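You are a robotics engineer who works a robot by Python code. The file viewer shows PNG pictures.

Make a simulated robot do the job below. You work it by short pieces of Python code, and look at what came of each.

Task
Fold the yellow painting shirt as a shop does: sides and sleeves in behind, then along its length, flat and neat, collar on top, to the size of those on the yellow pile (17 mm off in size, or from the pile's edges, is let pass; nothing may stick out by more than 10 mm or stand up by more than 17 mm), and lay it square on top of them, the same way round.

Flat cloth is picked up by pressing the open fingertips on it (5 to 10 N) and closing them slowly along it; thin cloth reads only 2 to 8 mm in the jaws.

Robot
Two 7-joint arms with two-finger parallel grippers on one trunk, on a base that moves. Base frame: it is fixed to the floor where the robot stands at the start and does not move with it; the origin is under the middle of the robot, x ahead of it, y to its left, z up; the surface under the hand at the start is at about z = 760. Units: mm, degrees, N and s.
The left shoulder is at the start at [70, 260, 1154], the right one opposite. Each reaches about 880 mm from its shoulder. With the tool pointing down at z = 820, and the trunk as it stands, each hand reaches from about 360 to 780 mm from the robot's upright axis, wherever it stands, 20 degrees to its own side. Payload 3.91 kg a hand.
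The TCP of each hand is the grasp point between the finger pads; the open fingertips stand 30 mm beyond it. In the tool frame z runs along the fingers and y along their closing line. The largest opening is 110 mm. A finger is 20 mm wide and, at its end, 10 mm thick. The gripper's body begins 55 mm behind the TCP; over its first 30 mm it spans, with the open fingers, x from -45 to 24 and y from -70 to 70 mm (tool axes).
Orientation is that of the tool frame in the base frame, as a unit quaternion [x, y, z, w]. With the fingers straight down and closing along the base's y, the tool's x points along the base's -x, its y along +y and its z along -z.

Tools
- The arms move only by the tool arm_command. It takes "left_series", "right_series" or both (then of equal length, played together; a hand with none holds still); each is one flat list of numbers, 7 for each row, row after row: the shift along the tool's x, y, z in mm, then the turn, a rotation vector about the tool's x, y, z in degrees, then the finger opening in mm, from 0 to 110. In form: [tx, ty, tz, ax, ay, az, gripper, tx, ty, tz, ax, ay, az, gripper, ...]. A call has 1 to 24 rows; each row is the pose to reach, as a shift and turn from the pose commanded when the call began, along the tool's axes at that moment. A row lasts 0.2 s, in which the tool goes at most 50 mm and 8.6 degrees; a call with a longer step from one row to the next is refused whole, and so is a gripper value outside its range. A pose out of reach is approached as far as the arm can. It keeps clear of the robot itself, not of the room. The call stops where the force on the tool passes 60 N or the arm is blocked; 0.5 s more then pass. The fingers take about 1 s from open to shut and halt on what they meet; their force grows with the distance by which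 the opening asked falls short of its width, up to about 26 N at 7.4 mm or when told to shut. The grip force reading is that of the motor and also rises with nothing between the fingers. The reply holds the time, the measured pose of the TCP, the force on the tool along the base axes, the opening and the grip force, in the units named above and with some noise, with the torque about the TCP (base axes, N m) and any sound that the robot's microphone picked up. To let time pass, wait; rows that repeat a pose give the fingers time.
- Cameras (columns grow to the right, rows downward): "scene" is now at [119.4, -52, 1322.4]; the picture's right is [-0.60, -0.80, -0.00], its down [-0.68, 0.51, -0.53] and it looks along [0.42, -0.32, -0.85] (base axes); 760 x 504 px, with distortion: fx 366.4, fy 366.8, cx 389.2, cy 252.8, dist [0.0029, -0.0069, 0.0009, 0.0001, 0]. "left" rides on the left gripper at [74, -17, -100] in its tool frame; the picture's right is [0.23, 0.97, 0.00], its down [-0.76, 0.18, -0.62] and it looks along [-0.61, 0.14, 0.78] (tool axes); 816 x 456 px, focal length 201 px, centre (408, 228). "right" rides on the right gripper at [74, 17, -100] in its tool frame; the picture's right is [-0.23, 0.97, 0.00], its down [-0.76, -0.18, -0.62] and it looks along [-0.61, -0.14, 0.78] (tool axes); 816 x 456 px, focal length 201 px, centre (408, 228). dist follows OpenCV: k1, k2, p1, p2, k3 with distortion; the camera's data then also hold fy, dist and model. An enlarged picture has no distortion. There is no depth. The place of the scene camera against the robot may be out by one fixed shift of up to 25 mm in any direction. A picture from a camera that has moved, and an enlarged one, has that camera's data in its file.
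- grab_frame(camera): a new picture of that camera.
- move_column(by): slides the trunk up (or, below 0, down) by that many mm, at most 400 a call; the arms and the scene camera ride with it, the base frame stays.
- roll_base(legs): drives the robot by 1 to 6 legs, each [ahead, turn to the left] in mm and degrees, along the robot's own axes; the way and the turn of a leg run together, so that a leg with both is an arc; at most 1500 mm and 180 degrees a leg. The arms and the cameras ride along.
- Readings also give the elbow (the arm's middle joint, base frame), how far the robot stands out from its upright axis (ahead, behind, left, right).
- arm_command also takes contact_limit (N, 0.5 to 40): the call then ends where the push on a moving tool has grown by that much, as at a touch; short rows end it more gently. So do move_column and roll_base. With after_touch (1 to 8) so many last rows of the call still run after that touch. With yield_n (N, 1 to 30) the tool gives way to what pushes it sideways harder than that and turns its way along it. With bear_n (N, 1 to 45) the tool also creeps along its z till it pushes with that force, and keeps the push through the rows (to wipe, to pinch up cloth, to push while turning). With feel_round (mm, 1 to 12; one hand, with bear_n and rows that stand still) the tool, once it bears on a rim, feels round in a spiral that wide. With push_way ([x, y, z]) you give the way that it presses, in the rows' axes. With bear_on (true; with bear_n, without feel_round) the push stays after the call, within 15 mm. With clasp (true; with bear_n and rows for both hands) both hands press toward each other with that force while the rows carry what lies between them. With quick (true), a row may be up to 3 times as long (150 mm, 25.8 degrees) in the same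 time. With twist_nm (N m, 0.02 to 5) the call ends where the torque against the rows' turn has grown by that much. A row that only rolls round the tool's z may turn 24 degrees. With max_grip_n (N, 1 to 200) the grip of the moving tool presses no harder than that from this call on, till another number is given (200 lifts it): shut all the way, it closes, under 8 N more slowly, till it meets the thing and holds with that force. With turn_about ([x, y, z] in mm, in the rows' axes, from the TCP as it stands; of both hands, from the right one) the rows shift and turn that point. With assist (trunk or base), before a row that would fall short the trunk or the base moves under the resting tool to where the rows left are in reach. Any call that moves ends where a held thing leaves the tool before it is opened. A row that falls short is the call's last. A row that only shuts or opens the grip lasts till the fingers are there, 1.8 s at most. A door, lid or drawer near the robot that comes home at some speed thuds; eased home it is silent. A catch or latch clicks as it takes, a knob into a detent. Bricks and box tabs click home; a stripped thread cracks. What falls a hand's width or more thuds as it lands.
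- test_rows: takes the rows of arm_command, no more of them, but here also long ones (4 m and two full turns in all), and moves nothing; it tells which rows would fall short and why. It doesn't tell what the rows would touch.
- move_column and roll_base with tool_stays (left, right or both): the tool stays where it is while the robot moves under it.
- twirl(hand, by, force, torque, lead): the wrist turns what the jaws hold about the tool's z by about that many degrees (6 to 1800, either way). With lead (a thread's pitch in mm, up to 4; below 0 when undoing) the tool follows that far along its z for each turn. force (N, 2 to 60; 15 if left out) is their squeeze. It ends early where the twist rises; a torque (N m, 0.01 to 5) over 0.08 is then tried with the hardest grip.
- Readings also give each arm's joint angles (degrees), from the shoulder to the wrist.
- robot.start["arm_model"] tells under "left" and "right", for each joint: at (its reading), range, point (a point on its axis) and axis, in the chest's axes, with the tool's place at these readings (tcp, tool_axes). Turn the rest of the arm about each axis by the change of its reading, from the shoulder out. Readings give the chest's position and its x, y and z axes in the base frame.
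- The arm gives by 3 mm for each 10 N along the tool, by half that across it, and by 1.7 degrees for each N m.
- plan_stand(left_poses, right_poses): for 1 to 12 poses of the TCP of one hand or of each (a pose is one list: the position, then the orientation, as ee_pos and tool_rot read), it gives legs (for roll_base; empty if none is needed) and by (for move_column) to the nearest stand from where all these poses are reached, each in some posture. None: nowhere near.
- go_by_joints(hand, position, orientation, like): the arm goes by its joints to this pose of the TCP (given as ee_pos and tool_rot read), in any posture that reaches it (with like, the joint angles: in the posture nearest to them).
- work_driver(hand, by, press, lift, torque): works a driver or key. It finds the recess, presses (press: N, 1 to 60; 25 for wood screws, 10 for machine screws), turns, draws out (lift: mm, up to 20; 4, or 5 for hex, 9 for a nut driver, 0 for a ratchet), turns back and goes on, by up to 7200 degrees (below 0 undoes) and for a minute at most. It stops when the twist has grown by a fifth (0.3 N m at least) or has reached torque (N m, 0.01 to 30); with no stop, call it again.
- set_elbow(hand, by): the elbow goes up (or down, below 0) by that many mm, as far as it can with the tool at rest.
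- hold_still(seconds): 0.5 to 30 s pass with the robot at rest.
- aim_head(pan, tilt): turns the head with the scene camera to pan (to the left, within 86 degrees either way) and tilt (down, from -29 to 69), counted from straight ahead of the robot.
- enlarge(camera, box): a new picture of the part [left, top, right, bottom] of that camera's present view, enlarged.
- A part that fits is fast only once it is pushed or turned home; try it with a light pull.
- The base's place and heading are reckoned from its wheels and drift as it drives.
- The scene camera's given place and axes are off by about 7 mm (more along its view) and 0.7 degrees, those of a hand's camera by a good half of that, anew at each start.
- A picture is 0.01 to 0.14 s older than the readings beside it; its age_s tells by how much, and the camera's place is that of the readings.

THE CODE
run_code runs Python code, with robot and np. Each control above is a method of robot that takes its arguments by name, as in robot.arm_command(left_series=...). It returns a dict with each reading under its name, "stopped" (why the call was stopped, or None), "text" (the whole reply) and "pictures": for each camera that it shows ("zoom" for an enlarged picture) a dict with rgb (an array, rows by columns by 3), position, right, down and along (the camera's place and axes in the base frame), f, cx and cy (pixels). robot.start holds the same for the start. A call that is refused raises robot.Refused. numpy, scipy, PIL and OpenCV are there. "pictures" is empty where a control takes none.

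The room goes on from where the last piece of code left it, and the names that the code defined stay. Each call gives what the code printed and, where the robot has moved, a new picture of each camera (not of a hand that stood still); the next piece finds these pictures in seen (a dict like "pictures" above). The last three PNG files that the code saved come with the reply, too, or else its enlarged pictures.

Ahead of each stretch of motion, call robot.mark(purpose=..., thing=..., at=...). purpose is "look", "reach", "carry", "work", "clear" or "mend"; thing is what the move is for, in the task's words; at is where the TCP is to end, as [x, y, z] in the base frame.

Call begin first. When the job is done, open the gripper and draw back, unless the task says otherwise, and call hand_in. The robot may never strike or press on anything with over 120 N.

Request:
begin()

```text
The code runs in /workdir/runs/start0.
t: 0.0
left_ee_pos: [316.7, -14.6, 1082.9]
left_tool_rot: [-0.001, 1.0, 0.001, 0.0]
left_contact_force: [0.0, 0.0, 0.0]
left_moment: [0.0, 0.0, 0.0]
left_opening: 110.0
left_grip_force: 0.0
left_joint angles: [129.8, -0.6, -89.0, 121.4, -67.0, 33.4, -140.6]
left_elbow: [360.0, 225.0, 1397.0]
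right_ee_pos: [373.1, -511.6, 1010.2]
right_tool_rot: [0.0, 1.0, 0.0, 0.0]
right_contact_force: [0.0, 0.0, 0.0]
right_moment: [0.0, 0.0, 0.0]
right_opening: 110.0
right_grip_force: 0.0
right_joint angles: [-15.4, 119.2, 12.5, 119.2, -71.3, 21.8, 130.0]
right_elbow: [150.0, -587.0, 1330.0]
trunk travel left (down, up): [-664.0, 276.0]
robot x, y, heading: [-0.2, -1.7, 0.1]
stands out: [440.0, 280.0, 320.0, 670.0]
chest position: [0.1, -0.3, 1154.3]
chest axes: [[1.0, 0.0, -0.0001], [0.0, 1.0, 0.0002], [0.0001, -0.0002, 1.0]]
head pan, tilt: [-36.7, 58.1]
at 0 s; pictures: scene, right, left
```

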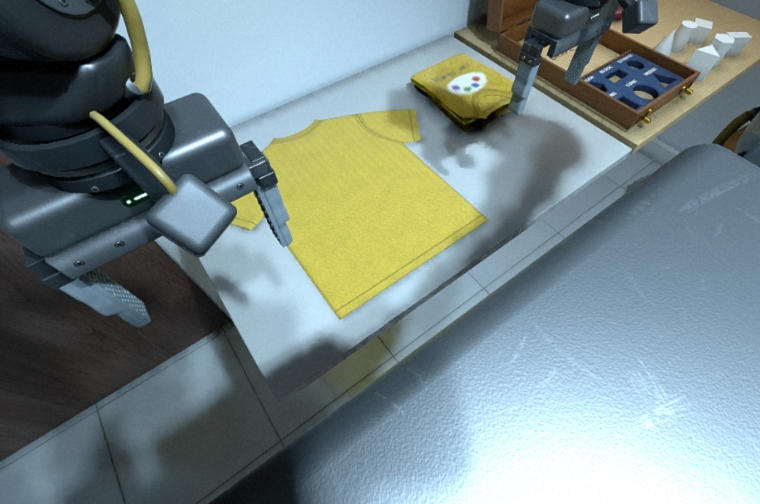

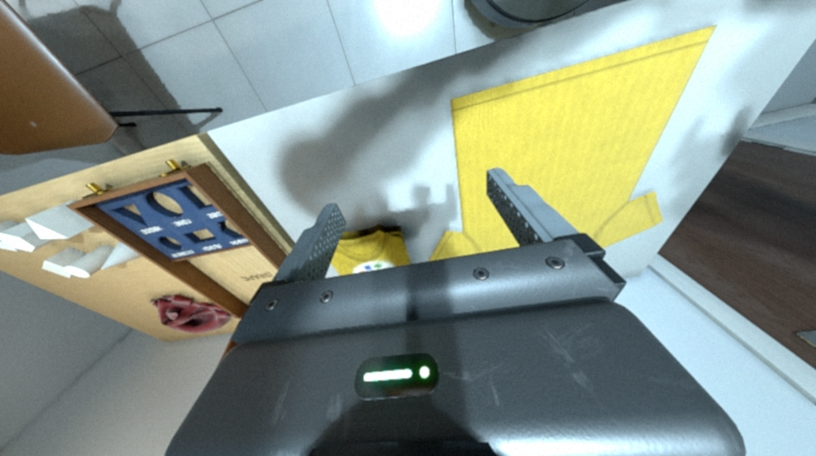

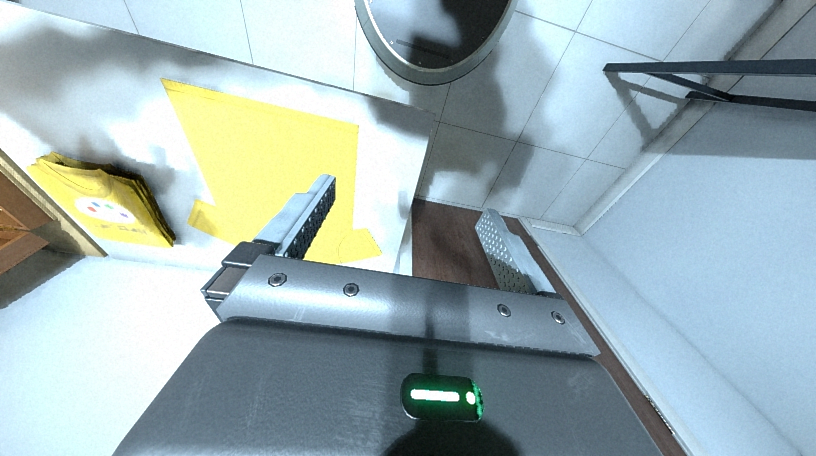

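```python
import pickle, cv2
from PIL import Image
st=robot.start
print({k:(v if k not in('pictures','text','arm_model') else '...') for k,v in st.items()})
for k,p in st['pictures'].items():
    print(k,{a:(b if a!='rgb' else b.shape) for a,b in p.items()})
z1=robot.enlarge(camera='scene',box=[390,35,550,145])['pictures']['zoom']
z2=robot.enlarge(camera='scene',box=[190,80,520,335])['pictures']['zoom']
z3=robot.enlarge(camera='left',box=[10,135,210,265])['pictures']['zoom']
for z in (z1,z2,z3): print({a:(b if a!='rgb' else b.shape) for a,b in z.items()})
```

```text
{'stopped': None, 'text': '...', 't': 0.0, 'left_ee_pos': [316.7, -14.6, 1082.9], 'left_tool_rot': [-0.001, 1.0, 0.001, 0.0], 'left_contact_force': [0.0, 0.0, 0.0], 'left_moment': [0.0, 0.0, 0.0], 'left_opening': 110.0, 'left_grip_force': 0.0, 'left_joint angles': [129.8, -0.6, -89.0, 121.4, -67.0, 33.4, -140.6], 'left_elbow': [360.0, 225.0, 1397.0], 'right_ee_pos': [373.1, -511.6, 1010.2], 'right_tool_rot': [0.0, 1.0, 0.0, 0.0], 'right_contact_force': [0.0, 0.0, 0.0], 'right_moment': [0.0, 0.0, 0.0], 'right_opening': 110.0, 'right_grip_force': 0.0, 'right_joint angles': [-15.4, 119.2, 12.5, 119.2, -71.3, 21.8, 130.0], 'right_elbow': [150.0, -587.0, 1330.0], 'trunk travel left (down, up)': [-664.0, 276.0], 'robot x, y, heading': [-0.2, -1.7, 0.1], 'stands out': [440.0, 280.0, 320.0, 670.0], 'chest position': [0.1, -0.3, 1154.3], 'chest axes': [[1.0, 0.0, -0.0001], [0.0, 1.0, 0.0002], [0.0001, -0.0002, 1.0]], 'head pan, tilt': [-36.7, 58.1], 'pictures': '...', 'arm_model': '...'}
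scene {'position': array([ 119.4,  -52. , 1322.4]), 'right': array([-5.980e-01, -8.015e-01, -1.000e-04]), 'down': array([-0.6804,  0.5077, -0.5285]), 'along': array([ 0.4237, -0.316 , -0.8489]), 'f': 366.4, 'cx': 389.2, 'cy': 252.8, 'fy': 366.8, 'dist': array([ 0.0029, -0.0069,  0.0009,  0.0001,  0.    ]), 'model': 'radial', 'age_s': 0.049, 'rgb': (504, 760, 3)}
right {'position': array([ 299. , -494.1, 1112. ]), 'right': array([ 2.278e-01,  9.737e-01, -5.000e-04]), 'down': array([ 0.7614, -0.1778,  0.6234]), 'along': array([ 0.6069, -0.1423, -0.7819]), 'f': 201.2, 'cx': 408.0, 'cy': 228.0, 'age_s': 0.045, 'rgb': (456, 816, 3)}
left {'position': array([ 243.1,  -32.2, 1183.3]), 'right': array([-0.2291,  0.9734,  0.0017]), 'down': array([0.7613, 0.1781, 0.6235]), 'along': array([ 0.6067,  0.1442, -0.7817]), 'f': 201.2, 'cx': 408.0, 'cy': 228.0, 'age_s': 0.043, 'rgb': (456, 816, 3)}
{'position': array([ 119.4,  -52. , 1322.4]), 'right': array([-5.980e-01, -8.015e-01, -1.000e-04]), 'down': array([-0.6804,  0.5077, -0.5285]), 'along': array([ 0.4237, -0.316 , -0.8489]), 'f': 1675.7, 'cx': 10.0, 'cy': 997.2, 'age_s': 0.049, 'rgb': (505, 760, 3)}
{'position': array([ 119.4,  -52. , 1322.4]), 'right': array([-5.980e-01, -8.015e-01, -1.000e-04]), 'down': array([-0.6804,  0.5077, -0.5285]), 'along': array([ 0.4237, -0.316 , -0.8489]), 'f': 724.7, 'cx': 447.8, 'cy': 342.2, 'age_s': 0.049, 'rgb': (505, 760, 3)}
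{'position': array([ 243.1,  -32.2, 1183.3]), 'right': array([-0.2291,  0.9734,  0.0017]), 'down': array([0.7613, 0.1781, 0.6235]), 'along': array([ 0.6067,  0.1442, -0.7817]), 'f': 705.8, 'cx': 1431.1, 'cy': 326.2, 'age_s': 0.043, 'rgb': (456, 816, 3)}
at 0 s; pictures: 002_zoom.png, 003_zoom.png, 004_zoom.png
```

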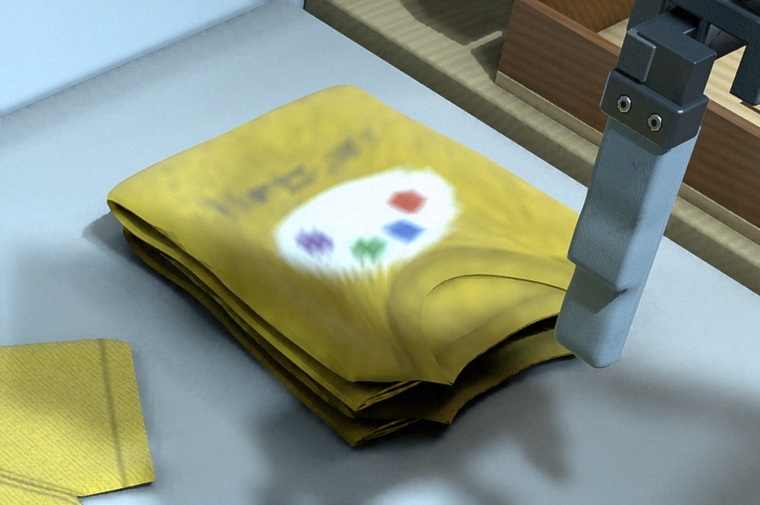

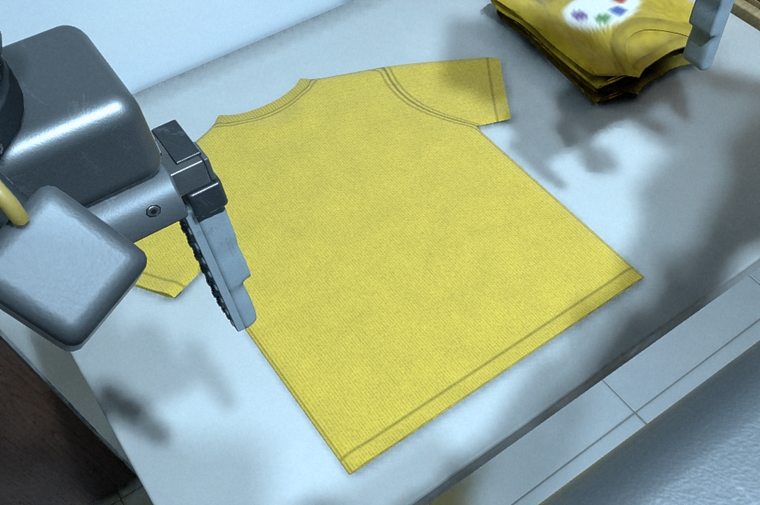

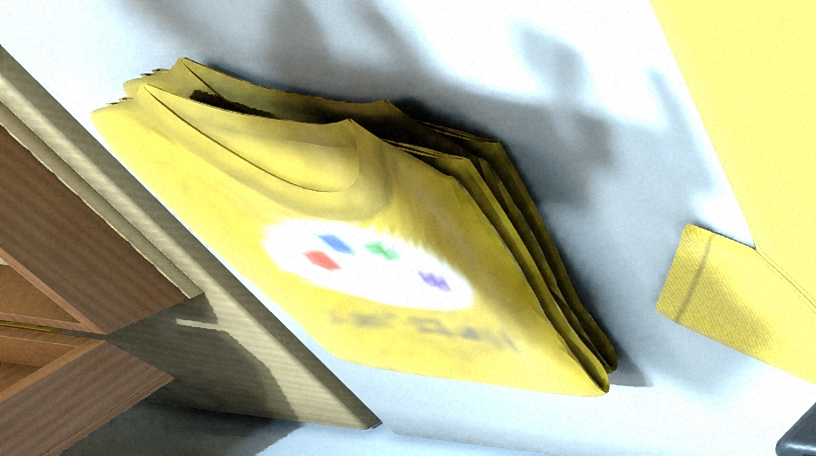

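```python
def proj(p,P):
    P=np.atleast_2d(np.array(P,float)); d=P-p['position']
    x=d@p['right']; y=d@p['down']; z=d@p['along']
    x=x/z;y=y/z
    if 'dist' in p and p['dist'] is not None:
        k1,k2,p1,p2,k3=p['dist']; r2=x*x+y*y; f=1+k1*r2+k2*r2*r2+k3*r2**3
        x,y=x*f+2*p1*x*y+p2*(r2+2*x*x), y*f+p1*(r2+2*y*y)+2*p2*x*y
    u=x*p['f']+p['cx']; v=y*p.get('fy',p['f'])+p['cy']
    u[z<=0]=-1e4
    return np.stack([u,v],1)
def ray(p,u,v):
    x=(u-p['cx'])/p['f']; y=(v-p['cy'])/p.get('fy',p['f'])
    if 'dist' in p and p['dist'] is not None:
        x,y=cv2.undistortPoints(np.array([[[x,y]]],float),np.eye(3),np.array(p['dist']))[0,0]
    d=x*p['right']+y*p['down']+p['along']; return d/np.linalg.norm(d)
def bp(p,u,v,z=760):
    d=ray(p,u,v); return p['position']+d*(z-p['position'][2])/d[2]
def tri(*obs):
    A=np.zeros((3,3));b=np.zeros(3)
    for p,u,v in obs:
        d=ray(p,u,v);M=np.eye(3)-np.outer(d,d);A+=M;b+=M@p['position']
    X=np.linalg.solve(A,b)
    return X,[round(float(np.linalg.norm(np.cross(X-p['position'],ray(p,u,v)))),1) for p,u,v in obs]
def ortho(p,xr=(220,860),yr=(-680,220),z=760,s=1.2,grid=50,name=None):
    xs=np.arange(xr[1],xr[0],-1/s); ys=np.arange(yr[1],yr[0],-1/s)
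    Y,X=np.meshgrid(ys,xs)
    uv=proj(p,np.stack([X.ravel(),Y.ravel(),np.full(X.size,z)],1)).astype(np.float32)
    im=cv2.remap(np.ascontiguousarray(p['rgb']),uv[:,0].reshape(X.shape),uv[:,1].reshape(X.shape),cv2.INTER_CUBIC)
    if grid:
        ov=im.copy()
        for x in range(int(np.ceil(xr[0]/grid)*grid),int(xr[1]),grid):
            r=int(round((xr[1]-x)*s)); cv2.line(ov,(0,r),(im.shape[1],r),(255,0,0),1)
        for y in range(int(np.ceil(yr[0]/grid)*grid),int(yr[1]),grid):
            c=int(round((yr[1]-y)*s)); cv2.line(ov,(c,0),(c,im.shape[0]),(255,0,0),1)
        im=cv2.addWeighted(ov,0.35,im,0.65,0)
        for x in range(int(np.ceil(xr[0]/grid)*grid),int(xr[1]),grid):
            r=int(round((xr[1]-x)*s)); cv2.putText(im,str(x),(2,r-2),0,0.4,(255,0,0),1)
        for y in range(int(np.ceil(yr[0]/grid)*grid),int(yr[1]),grid):
            c=int(round((yr[1]-y)*s)); cv2.putText(im,str(y),(c+2,12),0,0.4,(255,0,0),1)
    if name: Image.fromarray(im).save(name)
    return im
P0=st['pictures']
for k in P0: ortho(P0[k],name=f'o_{k}.png')
```

```text
at 0 s; pictures: o_scene.png, o_right.png, o_left.png
```

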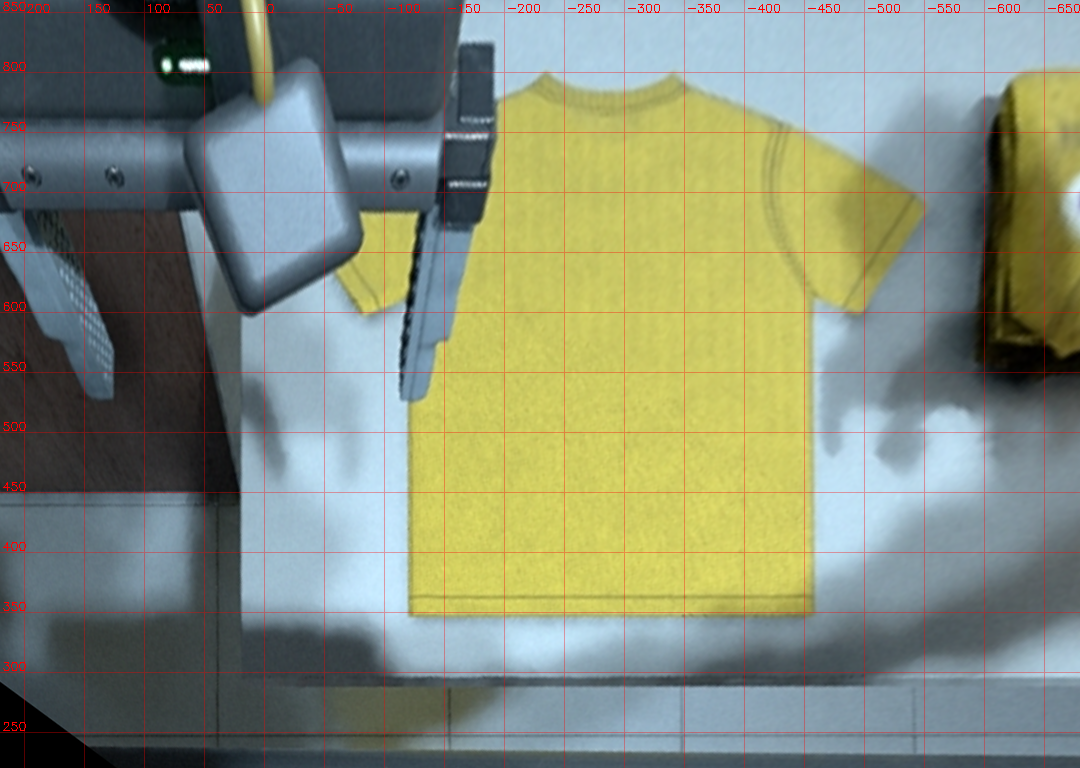

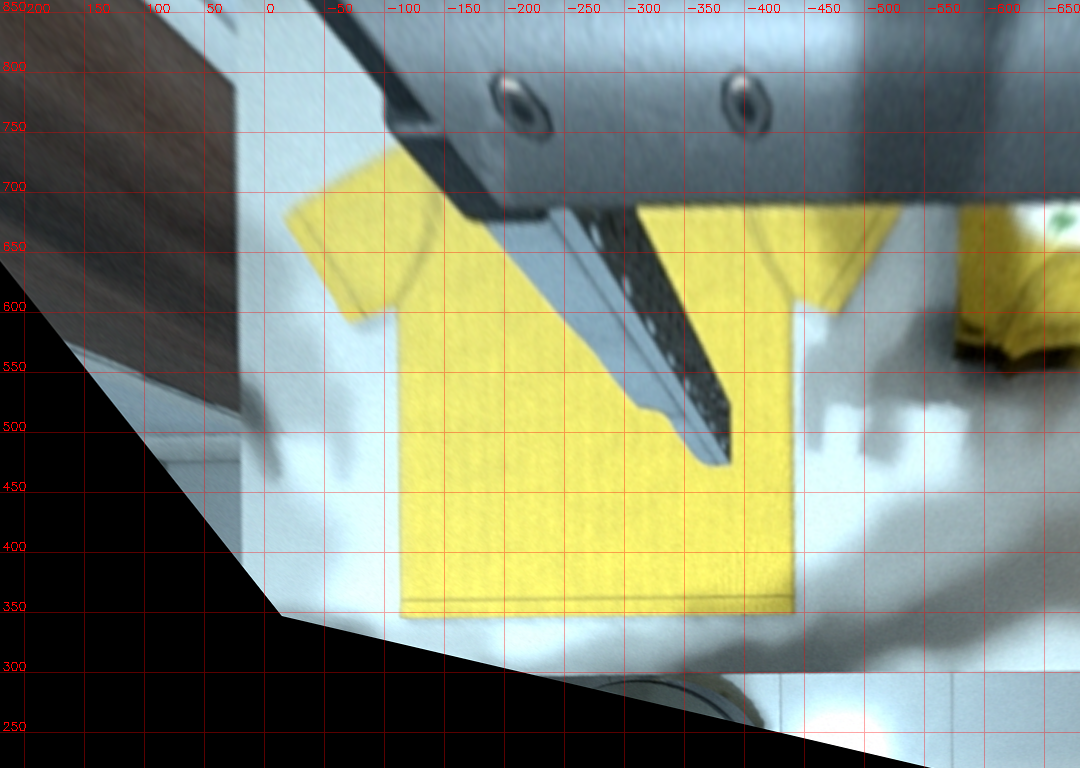

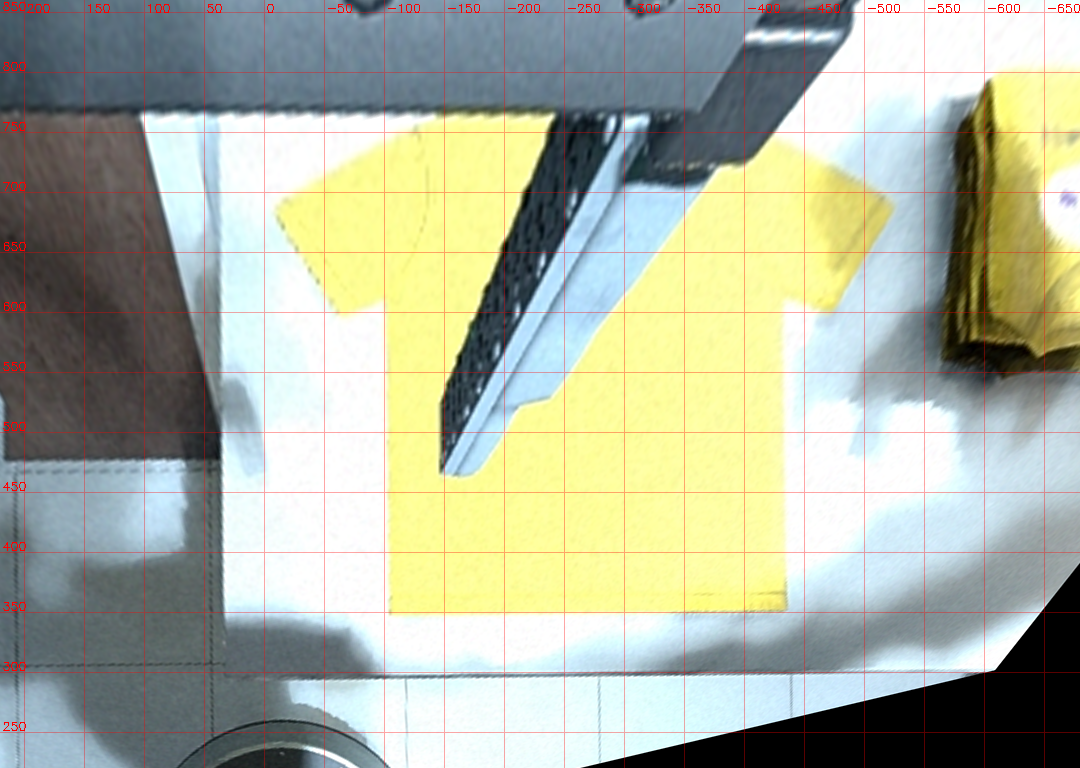

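```python
import time
z4=robot.enlarge(camera='scene',box=[400,60,490,135])['pictures']['zoom']
z5=robot.enlarge(camera='scene',box=[300,260,400,326])['pictures']['zoom']
z6=robot.enlarge(camera='right',box=[310,205,480,285])['pictures']['zoom']
print(robot.start['arm_model'])
```

```text
{'left': {'at': [129.78, -0.56, -88.99, 121.43, -67.03, 33.42, -140.56], 'range': [[-66.0, 170.0], [-23.0, 147.0], [-147.0, 147.0], [2.0, 144.0], [-84.0, 84.0], [-115.0, 115.0], [-172.0, 172.0]], 'point': [[69.9, 188.1, 0.0], [69.9, 260.4, 0.0], [157.1, 259.3, 72.7], [360.0, 225.8, 242.4], [283.3, 12.6, 183.5], [316.4, -14.4, 118.8], [316.4, -14.3, 63.8]], 'axis': [[0.0, -1.0, 0.0002], [-0.64, 0.0002, 0.7684], [-0.7683, 0.0096, -0.64], [0.6398, -0.0178, -0.7684], [-0.6458, 0.5295, -0.55], [0.6333, 0.7739, 0.0015], [-0.0003, -0.0017, 1.0]], 'slides': [False, False, False, False, False, False, False], 'tcp': [316.5, -14.0, -71.2], 'tool_axes': [[-1.0, -0.0025, -0.0003], [-0.0025, 1.0, 0.0017], [0.0003, 0.0017, -1.0]]}, 'right': {'at': [-15.39, 119.17, 12.45, 119.21, -71.33, 21.83, 130.01], 'range': [[-66.0, 170.0], [-23.0, 147.0], [-147.0, 147.0], [2.0, 144.0], [-84.0, 84.0], [-115.0, 115.0], [-172.0, 172.0]], 'point': [[69.9, -187.5, 0.1], [69.9, -259.9, 0.1], [84.5, -359.0, 53.5], [149.5, -587.0, 175.7], [354.2, -488.9, 118.3], [372.8, -511.0, 46.3], [372.8, -511.0, -8.7]], 'axis': [[0.0, -1.0, 0.0002], [-0.9642, 0.0001, 0.2652], [0.1293, -0.8731, 0.4702], [0.0183, 0.4762, 0.8792], [0.5966, -0.7108, 0.3726], [0.7659, 0.6429, 0.0], [0.0005, -0.0006, -1.0]], 'slides': [False, False, False, False, False, False, False], 'tcp': [372.9, -511.1, -143.7], 'tool_axes': [[-1.0, 0.0001, -0.0005], [0.0001, 1.0, -0.0006], [0.0005, -0.0006, -1.0]]}}
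at 0 s; pictures: 005_zoom.png, 006_zoom.png, 007_zoom.png
```

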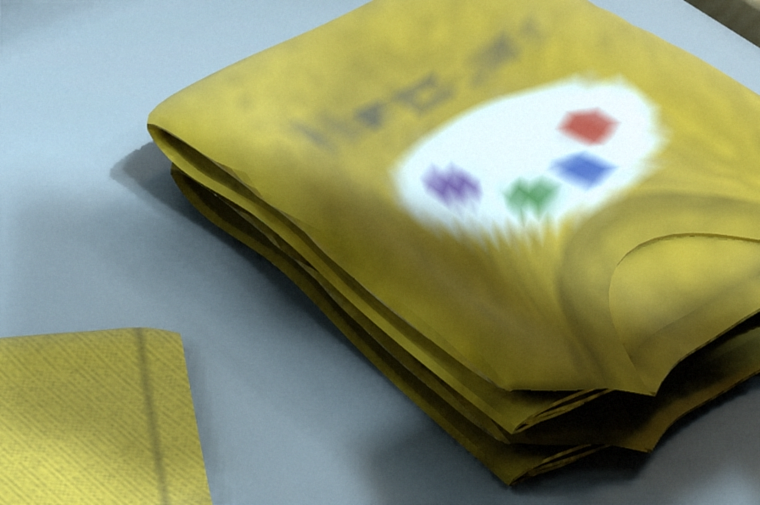

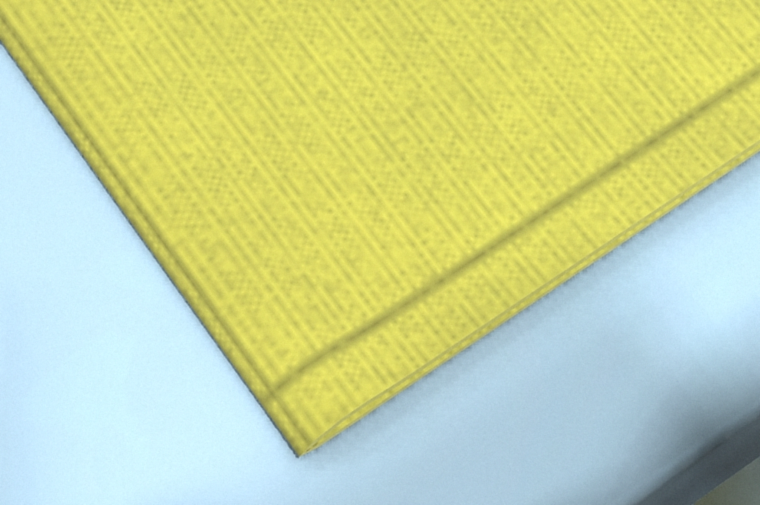

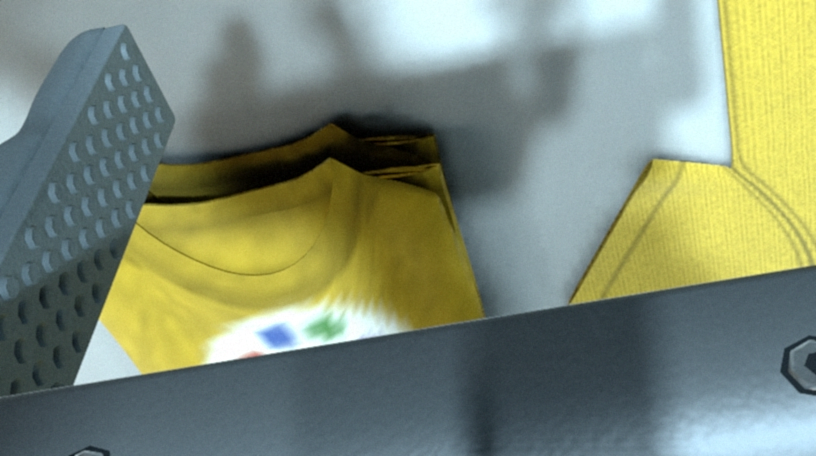

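```python
def zoom(cam,box): return robot.enlarge(camera=cam,box=box)['pictures']['zoom']
z7=zoom('right',[430,10,740,275])
z8=zoom('left',[140,60,400,280])
z9=zoom('scene',[210,95,510,330])
```

```text
at 0 s; pictures: 008_zoom.png, 009_zoom.png, 010_zoom.png
```

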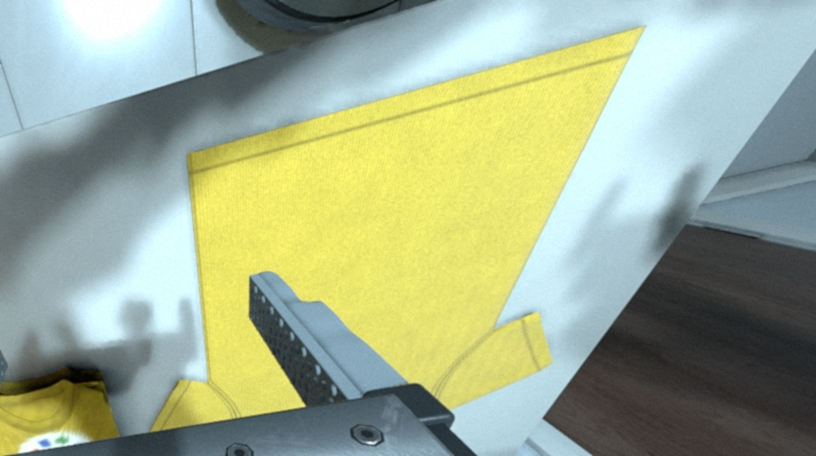

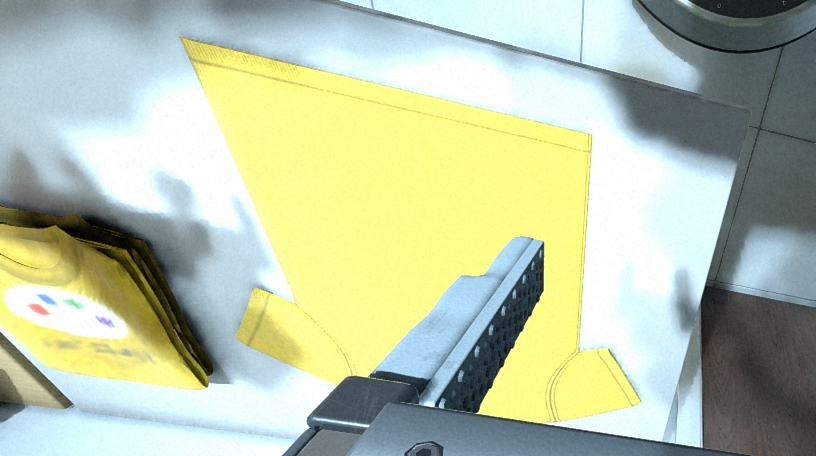

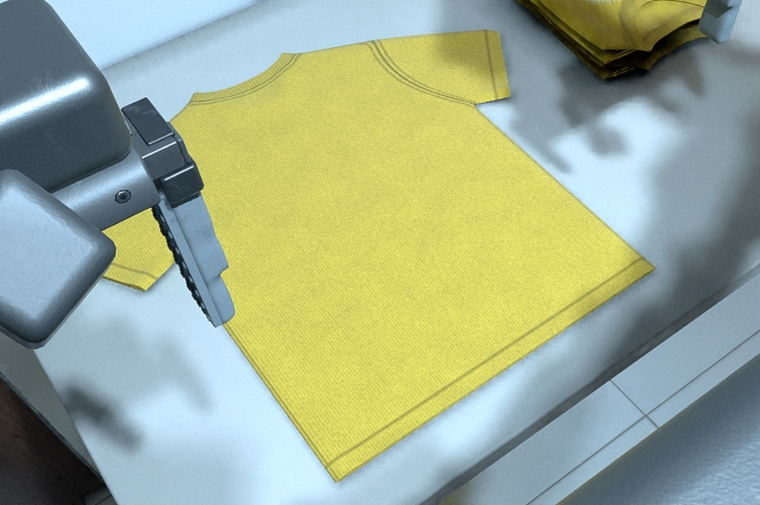

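```python
from scipy.optimize import least_squares
from scipy.spatial.transform import Rotation as Rot
obs={
'hemL':[('s',z9,337,483),('r',z7,645,26),('l',z8,592,134)],
'hemR':[('s',z9,655,268),('r',z7,187,153),('l',z8,180,37)],
'pitR':[('s',z9,477,104),('r',z6,732,166),('l',z3,754,249)],
'slvRlo':[('s',z9,510,97),('r',z6,653,159),('l',z3,689,224)],
'slvRhi':[('s',z9,499,31),('l',z3,656,308)],
'pitL':[('r',z7,496,328),('l',z8,580,351)],
'slvLlo':[('s',z9,146,292),('r',z7,539,311),('l',z8,608,347)],
'slvLhi':[('r',z7,553,363),('l',z8,641,402)],
'p_colL':[('s',z1,452,384),('l',z3,352,120),('r',z6,331,158)],
'p_colLb':[('s',z1,447,423),('l',z3,387,100),('r',z6,331,124)],
'p_farL':[('s',z1,108,197),('l',z3,608,390)],
'p_shL':[('s',z1,355,381),('l',z3,459,181),('r',z6,440,197)],
'p_hemL':[('s',z1,354,413),('l',z3,469,157),('r',z6,440,164)],
'p_hemLb':[('s',z1,354,446),('l',z3,499,141),('r',z6,433,133)],
'p_red':[('s',z1,407,201),('l',z3,322,260)],
'p_blue':[('s',z1,402,231),('l',z3,336,243),('r',z6,276,335)],
'p_green':[('s',z1,368,248),('l',z3,381,250),('r',z6,325,326)],
'p_purple':[('s',z1,314,242),('l',z3,435,280)],
}
names=list(obs)
def adj(p,c):
    q=dict(p); R=Rot.from_rotvec(np.radians(c[3:])).as_matrix()
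    q['position']=p['position']+c[:3]
    for k in('right','down','along'): q[k]=R@p[k]
    return q
ci={'s':0,'l':1,'r':2}
X0=np.array([tri(*[(p,u,v) for c,p,u,v in obs[n]])[0] for n in names])
def res(x):
    C=x[:18].reshape(3,6); zt=x[18]; X=x[19:].reshape(-1,3); r=[]
    for n,P in zip(names,X):
        for c,p,u,v in obs[n]:
            q=adj(p,C[ci[c]]); e=proj(q,P)[0]-[u,v]
            r+=list(e/q['f']*np.linalg.norm(P-q['position'])/0.9)
        if not n.startswith('p_'): r.append((P[2]-zt)/0.7)
    r+=list(C[0]/[13,13,13,.45,.45,.45]); r+=list(C[1]/[2.5,2.5,2.5,.25,.25,.25]); r+=list(C[2]/[2.5,2.5,2.5,.25,.25,.25])
    r.append((zt-761)/4)
    return np.array(r)
s=least_squares(res,np.r_[np.zeros(18),760,X0.ravel()])
C=s.x[:18].reshape(3,6); print(np.round(C,2),s.x[18],s.cost)
for n,P in zip(names,s.x[19:].reshape(-1,3)): print(n,np.round(P,1))
zt=s.x[18]
sc=adj(P0['scene'],C[0])
for n,uv in dict(colL=(194,93),colR=(283,53)).items(): print(n,bp(adj(z9,C[0]),*uv,z=zt))
for zz in (785,795):
    print(zz,bp(adj(z1,C[0]),345,85,z=zz),[bp(adj(z3,C[1]),*uv,z=zz).round() for uv in [(335,358),(146,85),(92,112)]])
ortho(adj(z1,C[0]),xr=(500,830),yr=(-820,-520),z=790,s=2.5,name='a.png')
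ortho(adj(z3,C[1]),xr=(500,830),yr=(-820,-520),z=790,s=2.5,name='b.png');
```

```text
[[ 5.46 11.83 -4.89  0.06  0.17  0.41]
 [-1.25 -1.08 -0.06 -0.26  0.08 -0.11]
 [ 1.05  0.64  0.18  0.4   0.23 -0.09]] 761.1730198098315 30.042485521101522
hemL [ 346.5 -106.7  760.4]
hemR [ 349.1 -438.2  761.3]
pitR [ 609.4 -438.3  761.2]
slvRlo [ 597.  -473.8  761.4]
slvRhi [ 684.9 -528.8  761.1]
pitL [ 606.8 -101.9  760.8]
slvLlo [591.3 -66.  761.8]
slvLhi [680.8  -9.8 761.4]
p_colL [ 542.6 -611.   787.1]
p_colLb [ 538.9 -611.8  766.4]
p_farL [ 759.5 -572.6  785. ]
p_shL [ 571.7 -570.6  789.6]
p_hemL [ 559.7 -566.5  780.9]
p_hemLb [ 559.5 -570.4  758.9]
p_red [ 656.1 -687.6  793.7]
p_blue [ 639.1 -670.2  793.1]
p_green [ 638.3 -644.7  793.5]
p_purple [ 657.9 -624.9  793.9]
colL [ 793.52688438 -214.28219268  761.17301981]
colR [ 793.61247848 -319.8354406   761.17301981]
785 [ 765.07375256 -745.57265766  785.        ] [array([ 768., -757.,  785.]), array([ 547., -714.,  785.]), array([ 573., -759.,  785.])]
795 [ 753.05108755 -732.32591555  795.        ] [array([ 755., -738.,  795.]), array([ 539., -697.,  795.]), array([ 565., -741.,  795.])]
at 0 s; pictures: a.png, b.png
```

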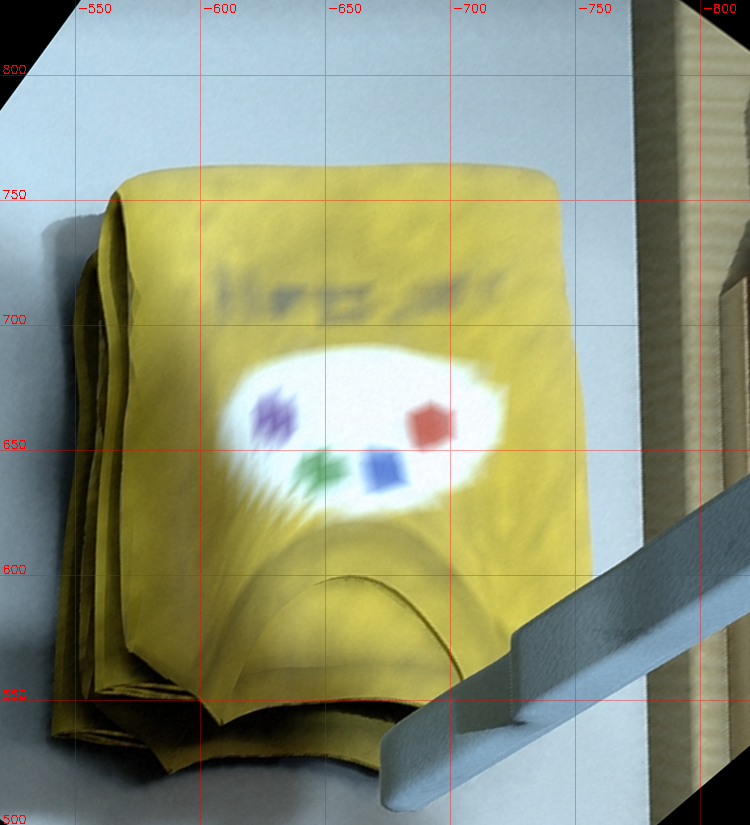

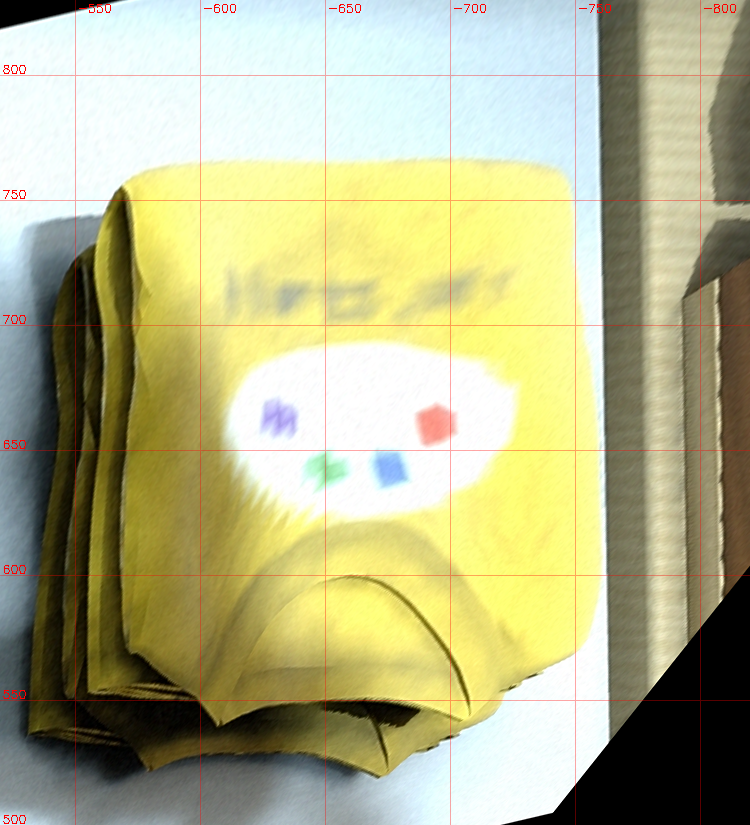

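```python
ortho(P0['right'],xr=(-1200,1200),yr=(-1800,1200),z=0,s=0.35,grid=200,name='a.png')
ortho(P0['left'],xr=(-1200,1200),yr=(-1800,1200),z=0,s=0.35,grid=200,name='b.png')
ortho(P0['scene'],xr=(-1200,1200),yr=(-1800,1200),z=0,s=0.35,grid=200,name='c.png')
L=[[360,-115,790,0,1,0,0]]
print(robot.plan_stand(left_poses=[[675,-25,790,0,1,0,0],[675,-335,790,0,1,0,0]],right_poses=[[360,-115,790,0,1,0,0],[360,-245,790,0,1,0,0]])['text'])
```

```text
legs: [[0.0, -36.9], [375.0, 0.0], [0.0, 36.9]]
by: 100.0
at 0 s; pictures: scene, a.png, b.png, c.png
```

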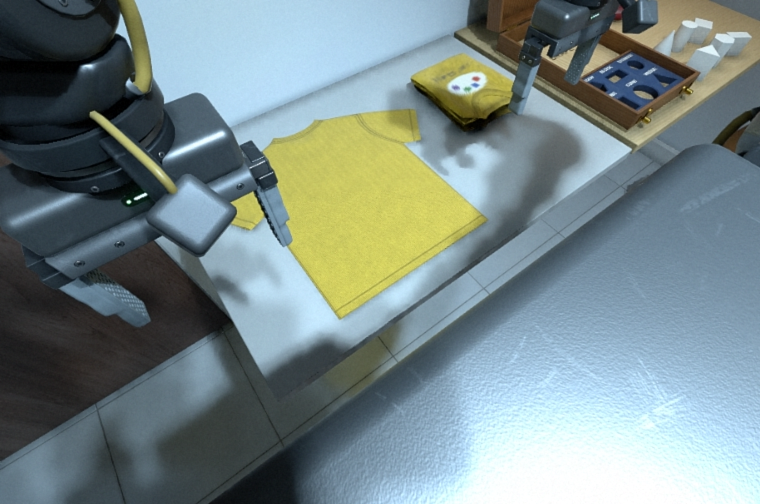

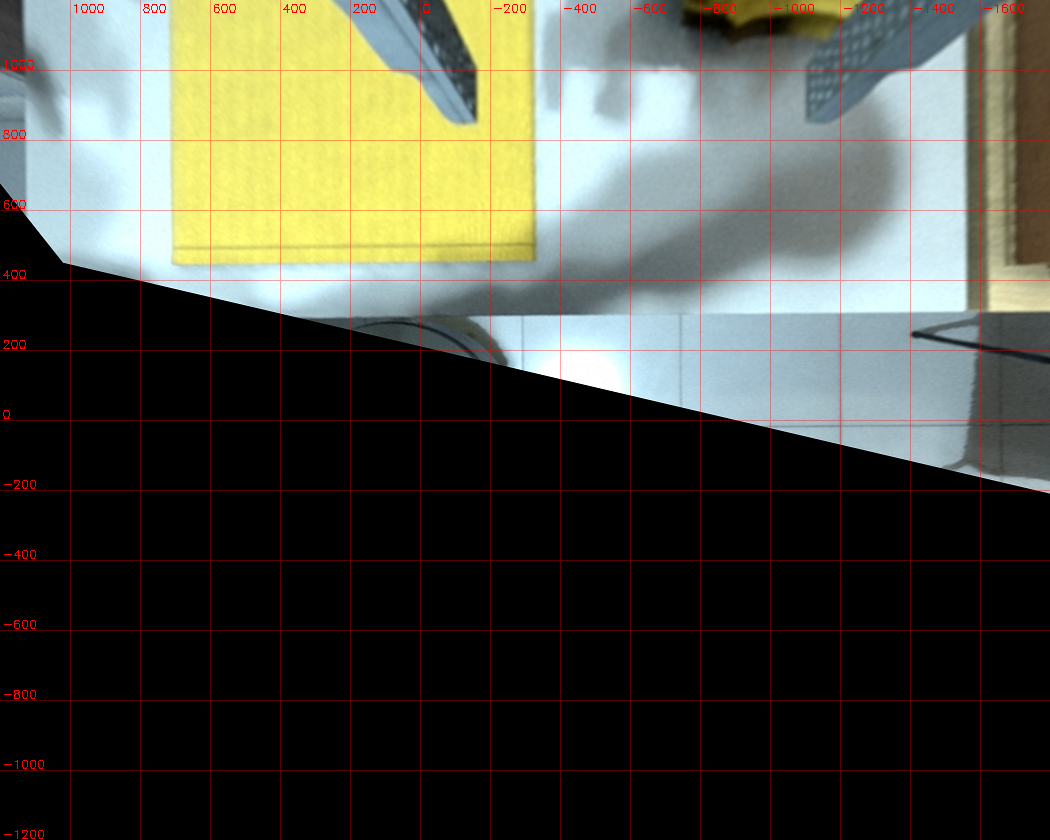

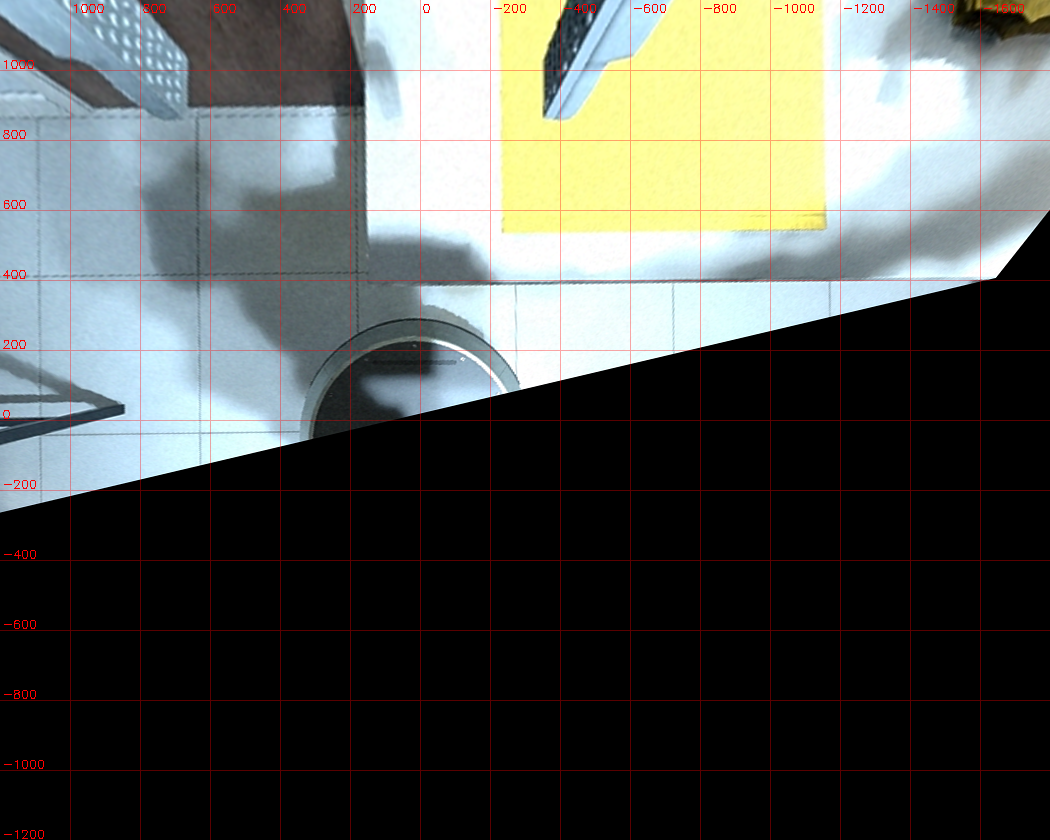

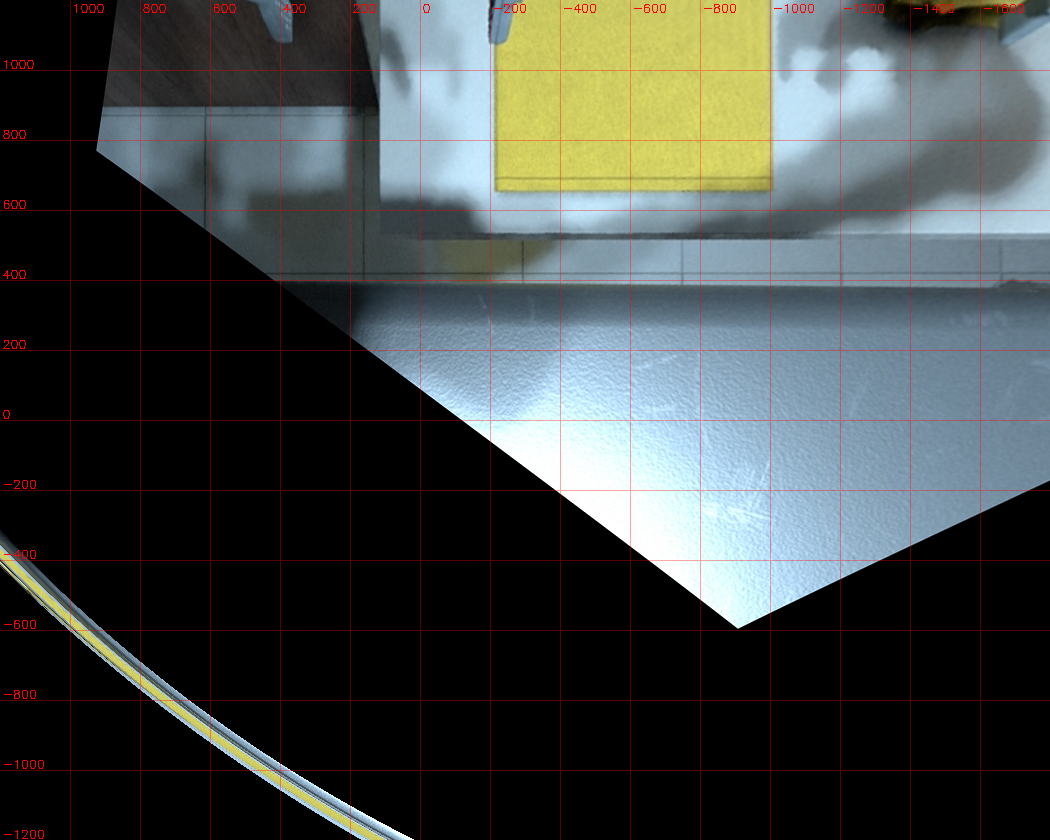

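```python
AM=robot.start['arm_model']
def rotm(a,t):
    K=np.array([[0,-a[2],a[1]],[a[2],0,-a[0]],[-a[1],a[0],0]]);return np.eye(3)+np.sin(t)*K+(1-np.cos(t))*K@K
ARM={}
for h in('left','right'):
    m=AM[h]; ax=np.array(m['axis']); ax/=np.linalg.norm(ax,axis=1)[:,None]
    ARM[h]=dict(q0=np.array(m['at']),rng=np.array(m['range']),pt=np.array(m['point']),ax=ax,tcp=np.array(m['tcp']),R=np.array(m['tool_axes']).T)
def fk(h,q,full=False):
    a=ARM[h];R=np.eye(3);t=np.zeros(3);pts=[];axs=[]
    for i in range(7):
        pts.append(R@a['pt'][i]+t);axs.append(R@a['ax'][i])
        Ri=rotm(a['ax'][i],np.radians(q[i]-a['q0'][i]))
        t=t+R@(a['pt'][i]-Ri@a['pt'][i]);R=R@Ri
    p=R@a['tcp']+t;Rt=R@a['R']
    return (p,Rt,np.array(pts),np.array(axs)) if full else (p,Rt)
def ik(h,p,Rt,q,margin=4,it=60):
    a=ARM[h];lo=a['rng'][:,0]+margin;hi=a['rng'][:,1]-margin;q=np.clip(np.array(q,float),lo,hi)
    for k in range(it):
        pp,RR,pts,axs=fk(h,q,True)
        e=np.r_[(p-pp),200*Rot.from_matrix(Rt@RR.T).as_rotvec()]
        if np.linalg.norm(e)<0.3:break
        J=np.r_[np.cross(axs,pp-pts).T,200*axs.T]
        n=np.linalg.norm(e); e2=e*min(1,80/n)
        free=np.ones(7,bool)
        for _ in range(3):
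            Jf=J*free;dq=np.degrees(Jf.T@np.linalg.solve(Jf@Jf.T+400*np.eye(6),e2))
            bad=((q<=lo+1e-6)&(dq<0))|((q>=hi-1e-6)&(dq>0))
            if not bad.any():break
            free&=~bad
        q=np.clip(q+dq,lo,hi)
    return q,np.linalg.norm(e)
def Rz(d): return Rot.from_euler('z',d,degrees=True).as_matrix()
def Rx(d): return Rot.from_euler('x',d,degrees=True).as_matrix()
def Ry(d): return Rot.from_euler('y',d,degrees=True).as_matrix()
D=np.diag([-1.,1,-1])
def tochest(b,p,R):
    M=Rz(-b[2]); return M@(np.array(p,float)-[b[0],b[1],b[3]]),M@R
for h in ARM:
    for q in ([0,0,0,0,0,0,0],[90,0,0,0,0,0,0],[0,0,0,90,0,0,0],[0,90,0,90,0,0,0]):
        p,R,pts,axs=fk(h,q,True);print(h,q,p.round(),pts[3].round(),pts[5].round(),R.T.round(2).tolist())
rng=np.random.default_rng(0)
def ikany(h,p,R,n=12,margin=4):
    best=(None,1e9)
    for k in range(n):
        a=ARM[h]; q=a['q0'] if k==0 else rng.uniform(a['rng'][:,0],a['rng'][:,1])
        r=ik(h,p,R,q,margin)
        if r[1]<best[1]:best=r
        if r[1]<1:break
    return best
for zc in (1254,1154,1054,954,880):
    print(zc,[(d,int(ikany('left',*tochest((0,0,0,zc),(70+d,260,790),D),n=6)[1])) for d in range(400,720,40)])
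```

```text
left [0, 0, 0, 0, 0, 0, 0] [  70.  260. -878.] [ 101.  260. -378.] [  70.  260. -688.] [[-1.0, 0.0, -0.0], [0.0, 1.0, -0.0], [0.0, -0.0, -1.0]]
left [90, 0, 0, 0, 0, 0, 0] [948. 261.   0.] [448. 260.  31.] [758. 260.   0.] [[0.0, -0.0, -1.0], [0.0, 1.0, -0.0], [1.0, -0.0, 0.0]]
left [0, 0, 0, 90, 0, 0, 0] [ 601.  260. -409.] [ 101.  260. -378.] [ 411.  260. -409.] [[0.0, -0.0, -1.0], [-0.0, 1.0, -0.0], [1.0, 0.0, 0.0]]
left [0, 90, 0, 90, 0, 0, 0] [601. 670.   0.] [101. 639.  -0.] [411. 670.  -0.] [[-0.0, 1.0, -0.0], [-0.0, 0.0, 1.0], [1.0, 0.0, 0.0]]
right [0, 0, 0, 0, 0, 0, 0] [  70. -260. -878.] [ 101. -260. -378.] [  70. -260. -688.] [[-1.0, 0.0, -0.0], [0.0, 1.0, -0.0], [0.0, -0.0, -1.0]]
right [90, 0, 0, 0, 0, 0, 0] [ 948. -260.    0.] [ 448. -260.   31.] [ 758. -260.    0.] [[0.0, -0.0, -1.0], [0.0, 1.0, -0.0], [1.0, -0.0, 0.0]]
right [0, 0, 0, 90, 0, 0, 0] [ 601. -260. -409.] [ 101. -260. -378.] [ 411. -260. -409.] [[0.0, -0.0, -1.0], [0.0, 1.0, -0.0], [1.0, -0.0, 0.0]]
right [0, 90, 0, 90, 0, 0, 0] [ 600. -669.    0.] [ 101. -638.    0.] [ 410. -669.    0.] [[-0.0, -1.0, 0.0], [0.0, -0.0, -1.0], [1.0, -0.0, 0.0]]
1254 [(400, 18), (440, 10), (480, 94), (520, 0), (560, 0), (600, 0), (640, 4), (680, 98)]
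1154 [(400, 55), (440, 68), (480, 0), (520, 0), (560, 12), (600, 0), (640, 0), (680, 8)]
1054 [(400, 22), (440, 62), (480, 0), (520, 1), (560, 91), (600, 0), (640, 0), (680, 0)]
954 [(400, 0), (440, 0), (480, 11), (520, 0), (560, 67), (600, 65), (640, 0), (680, 0)]
880 [(400, 3), (440, 0), (480, 0), (520, 0), (560, 0), (600, 45), (640, 63), (680, 51)]
at 0 s; pictures: none, as the robot has not moved
```

```python
for h in ARM:
    p,R,pts,axs=fk(h,[0]*7,True);print(h,axs.round(2).tolist(),pts.round(1).tolist())
```

```text
left [[0.0, -1.0, 0.0], [1.0, 0.0, 0.0], [-0.0, 0.0, 1.0], [0.0, -1.0, 0.0], [1.0, 0.0, 0.0], [-0.0, -1.0, 0.0], [-0.0, 0.0, 1.0]] [[69.9, 188.1, 0.0], [69.9, 260.4, -0.0], [70.0, 260.4, -113.6], [101.0, 260.3, -378.4], [70.1, 260.3, -610.4], [70.0, 260.3, -688.0], [70.1, 260.3, -743.0]]
right [[0.0, -1.0, 0.0], [-1.0, 0.0, -0.0], [0.0, -0.0, -1.0], [-0.0, -1.0, 0.0], [-1.0, -0.0, -0.0], [0.0, -1.0, 0.0], [0.0, -0.0, -1.0]] [[69.9, -187.5, 0.1], [69.9, -259.9, 0.1], [69.9, -259.9, -113.4], [100.9, -260.1, -378.3], [70.0, -260.1, -610.4], [70.0, -260.2, -688.0], [70.0, -260.2, -743.0]]
at 0 s; pictures: none, as the robot has not moved
```

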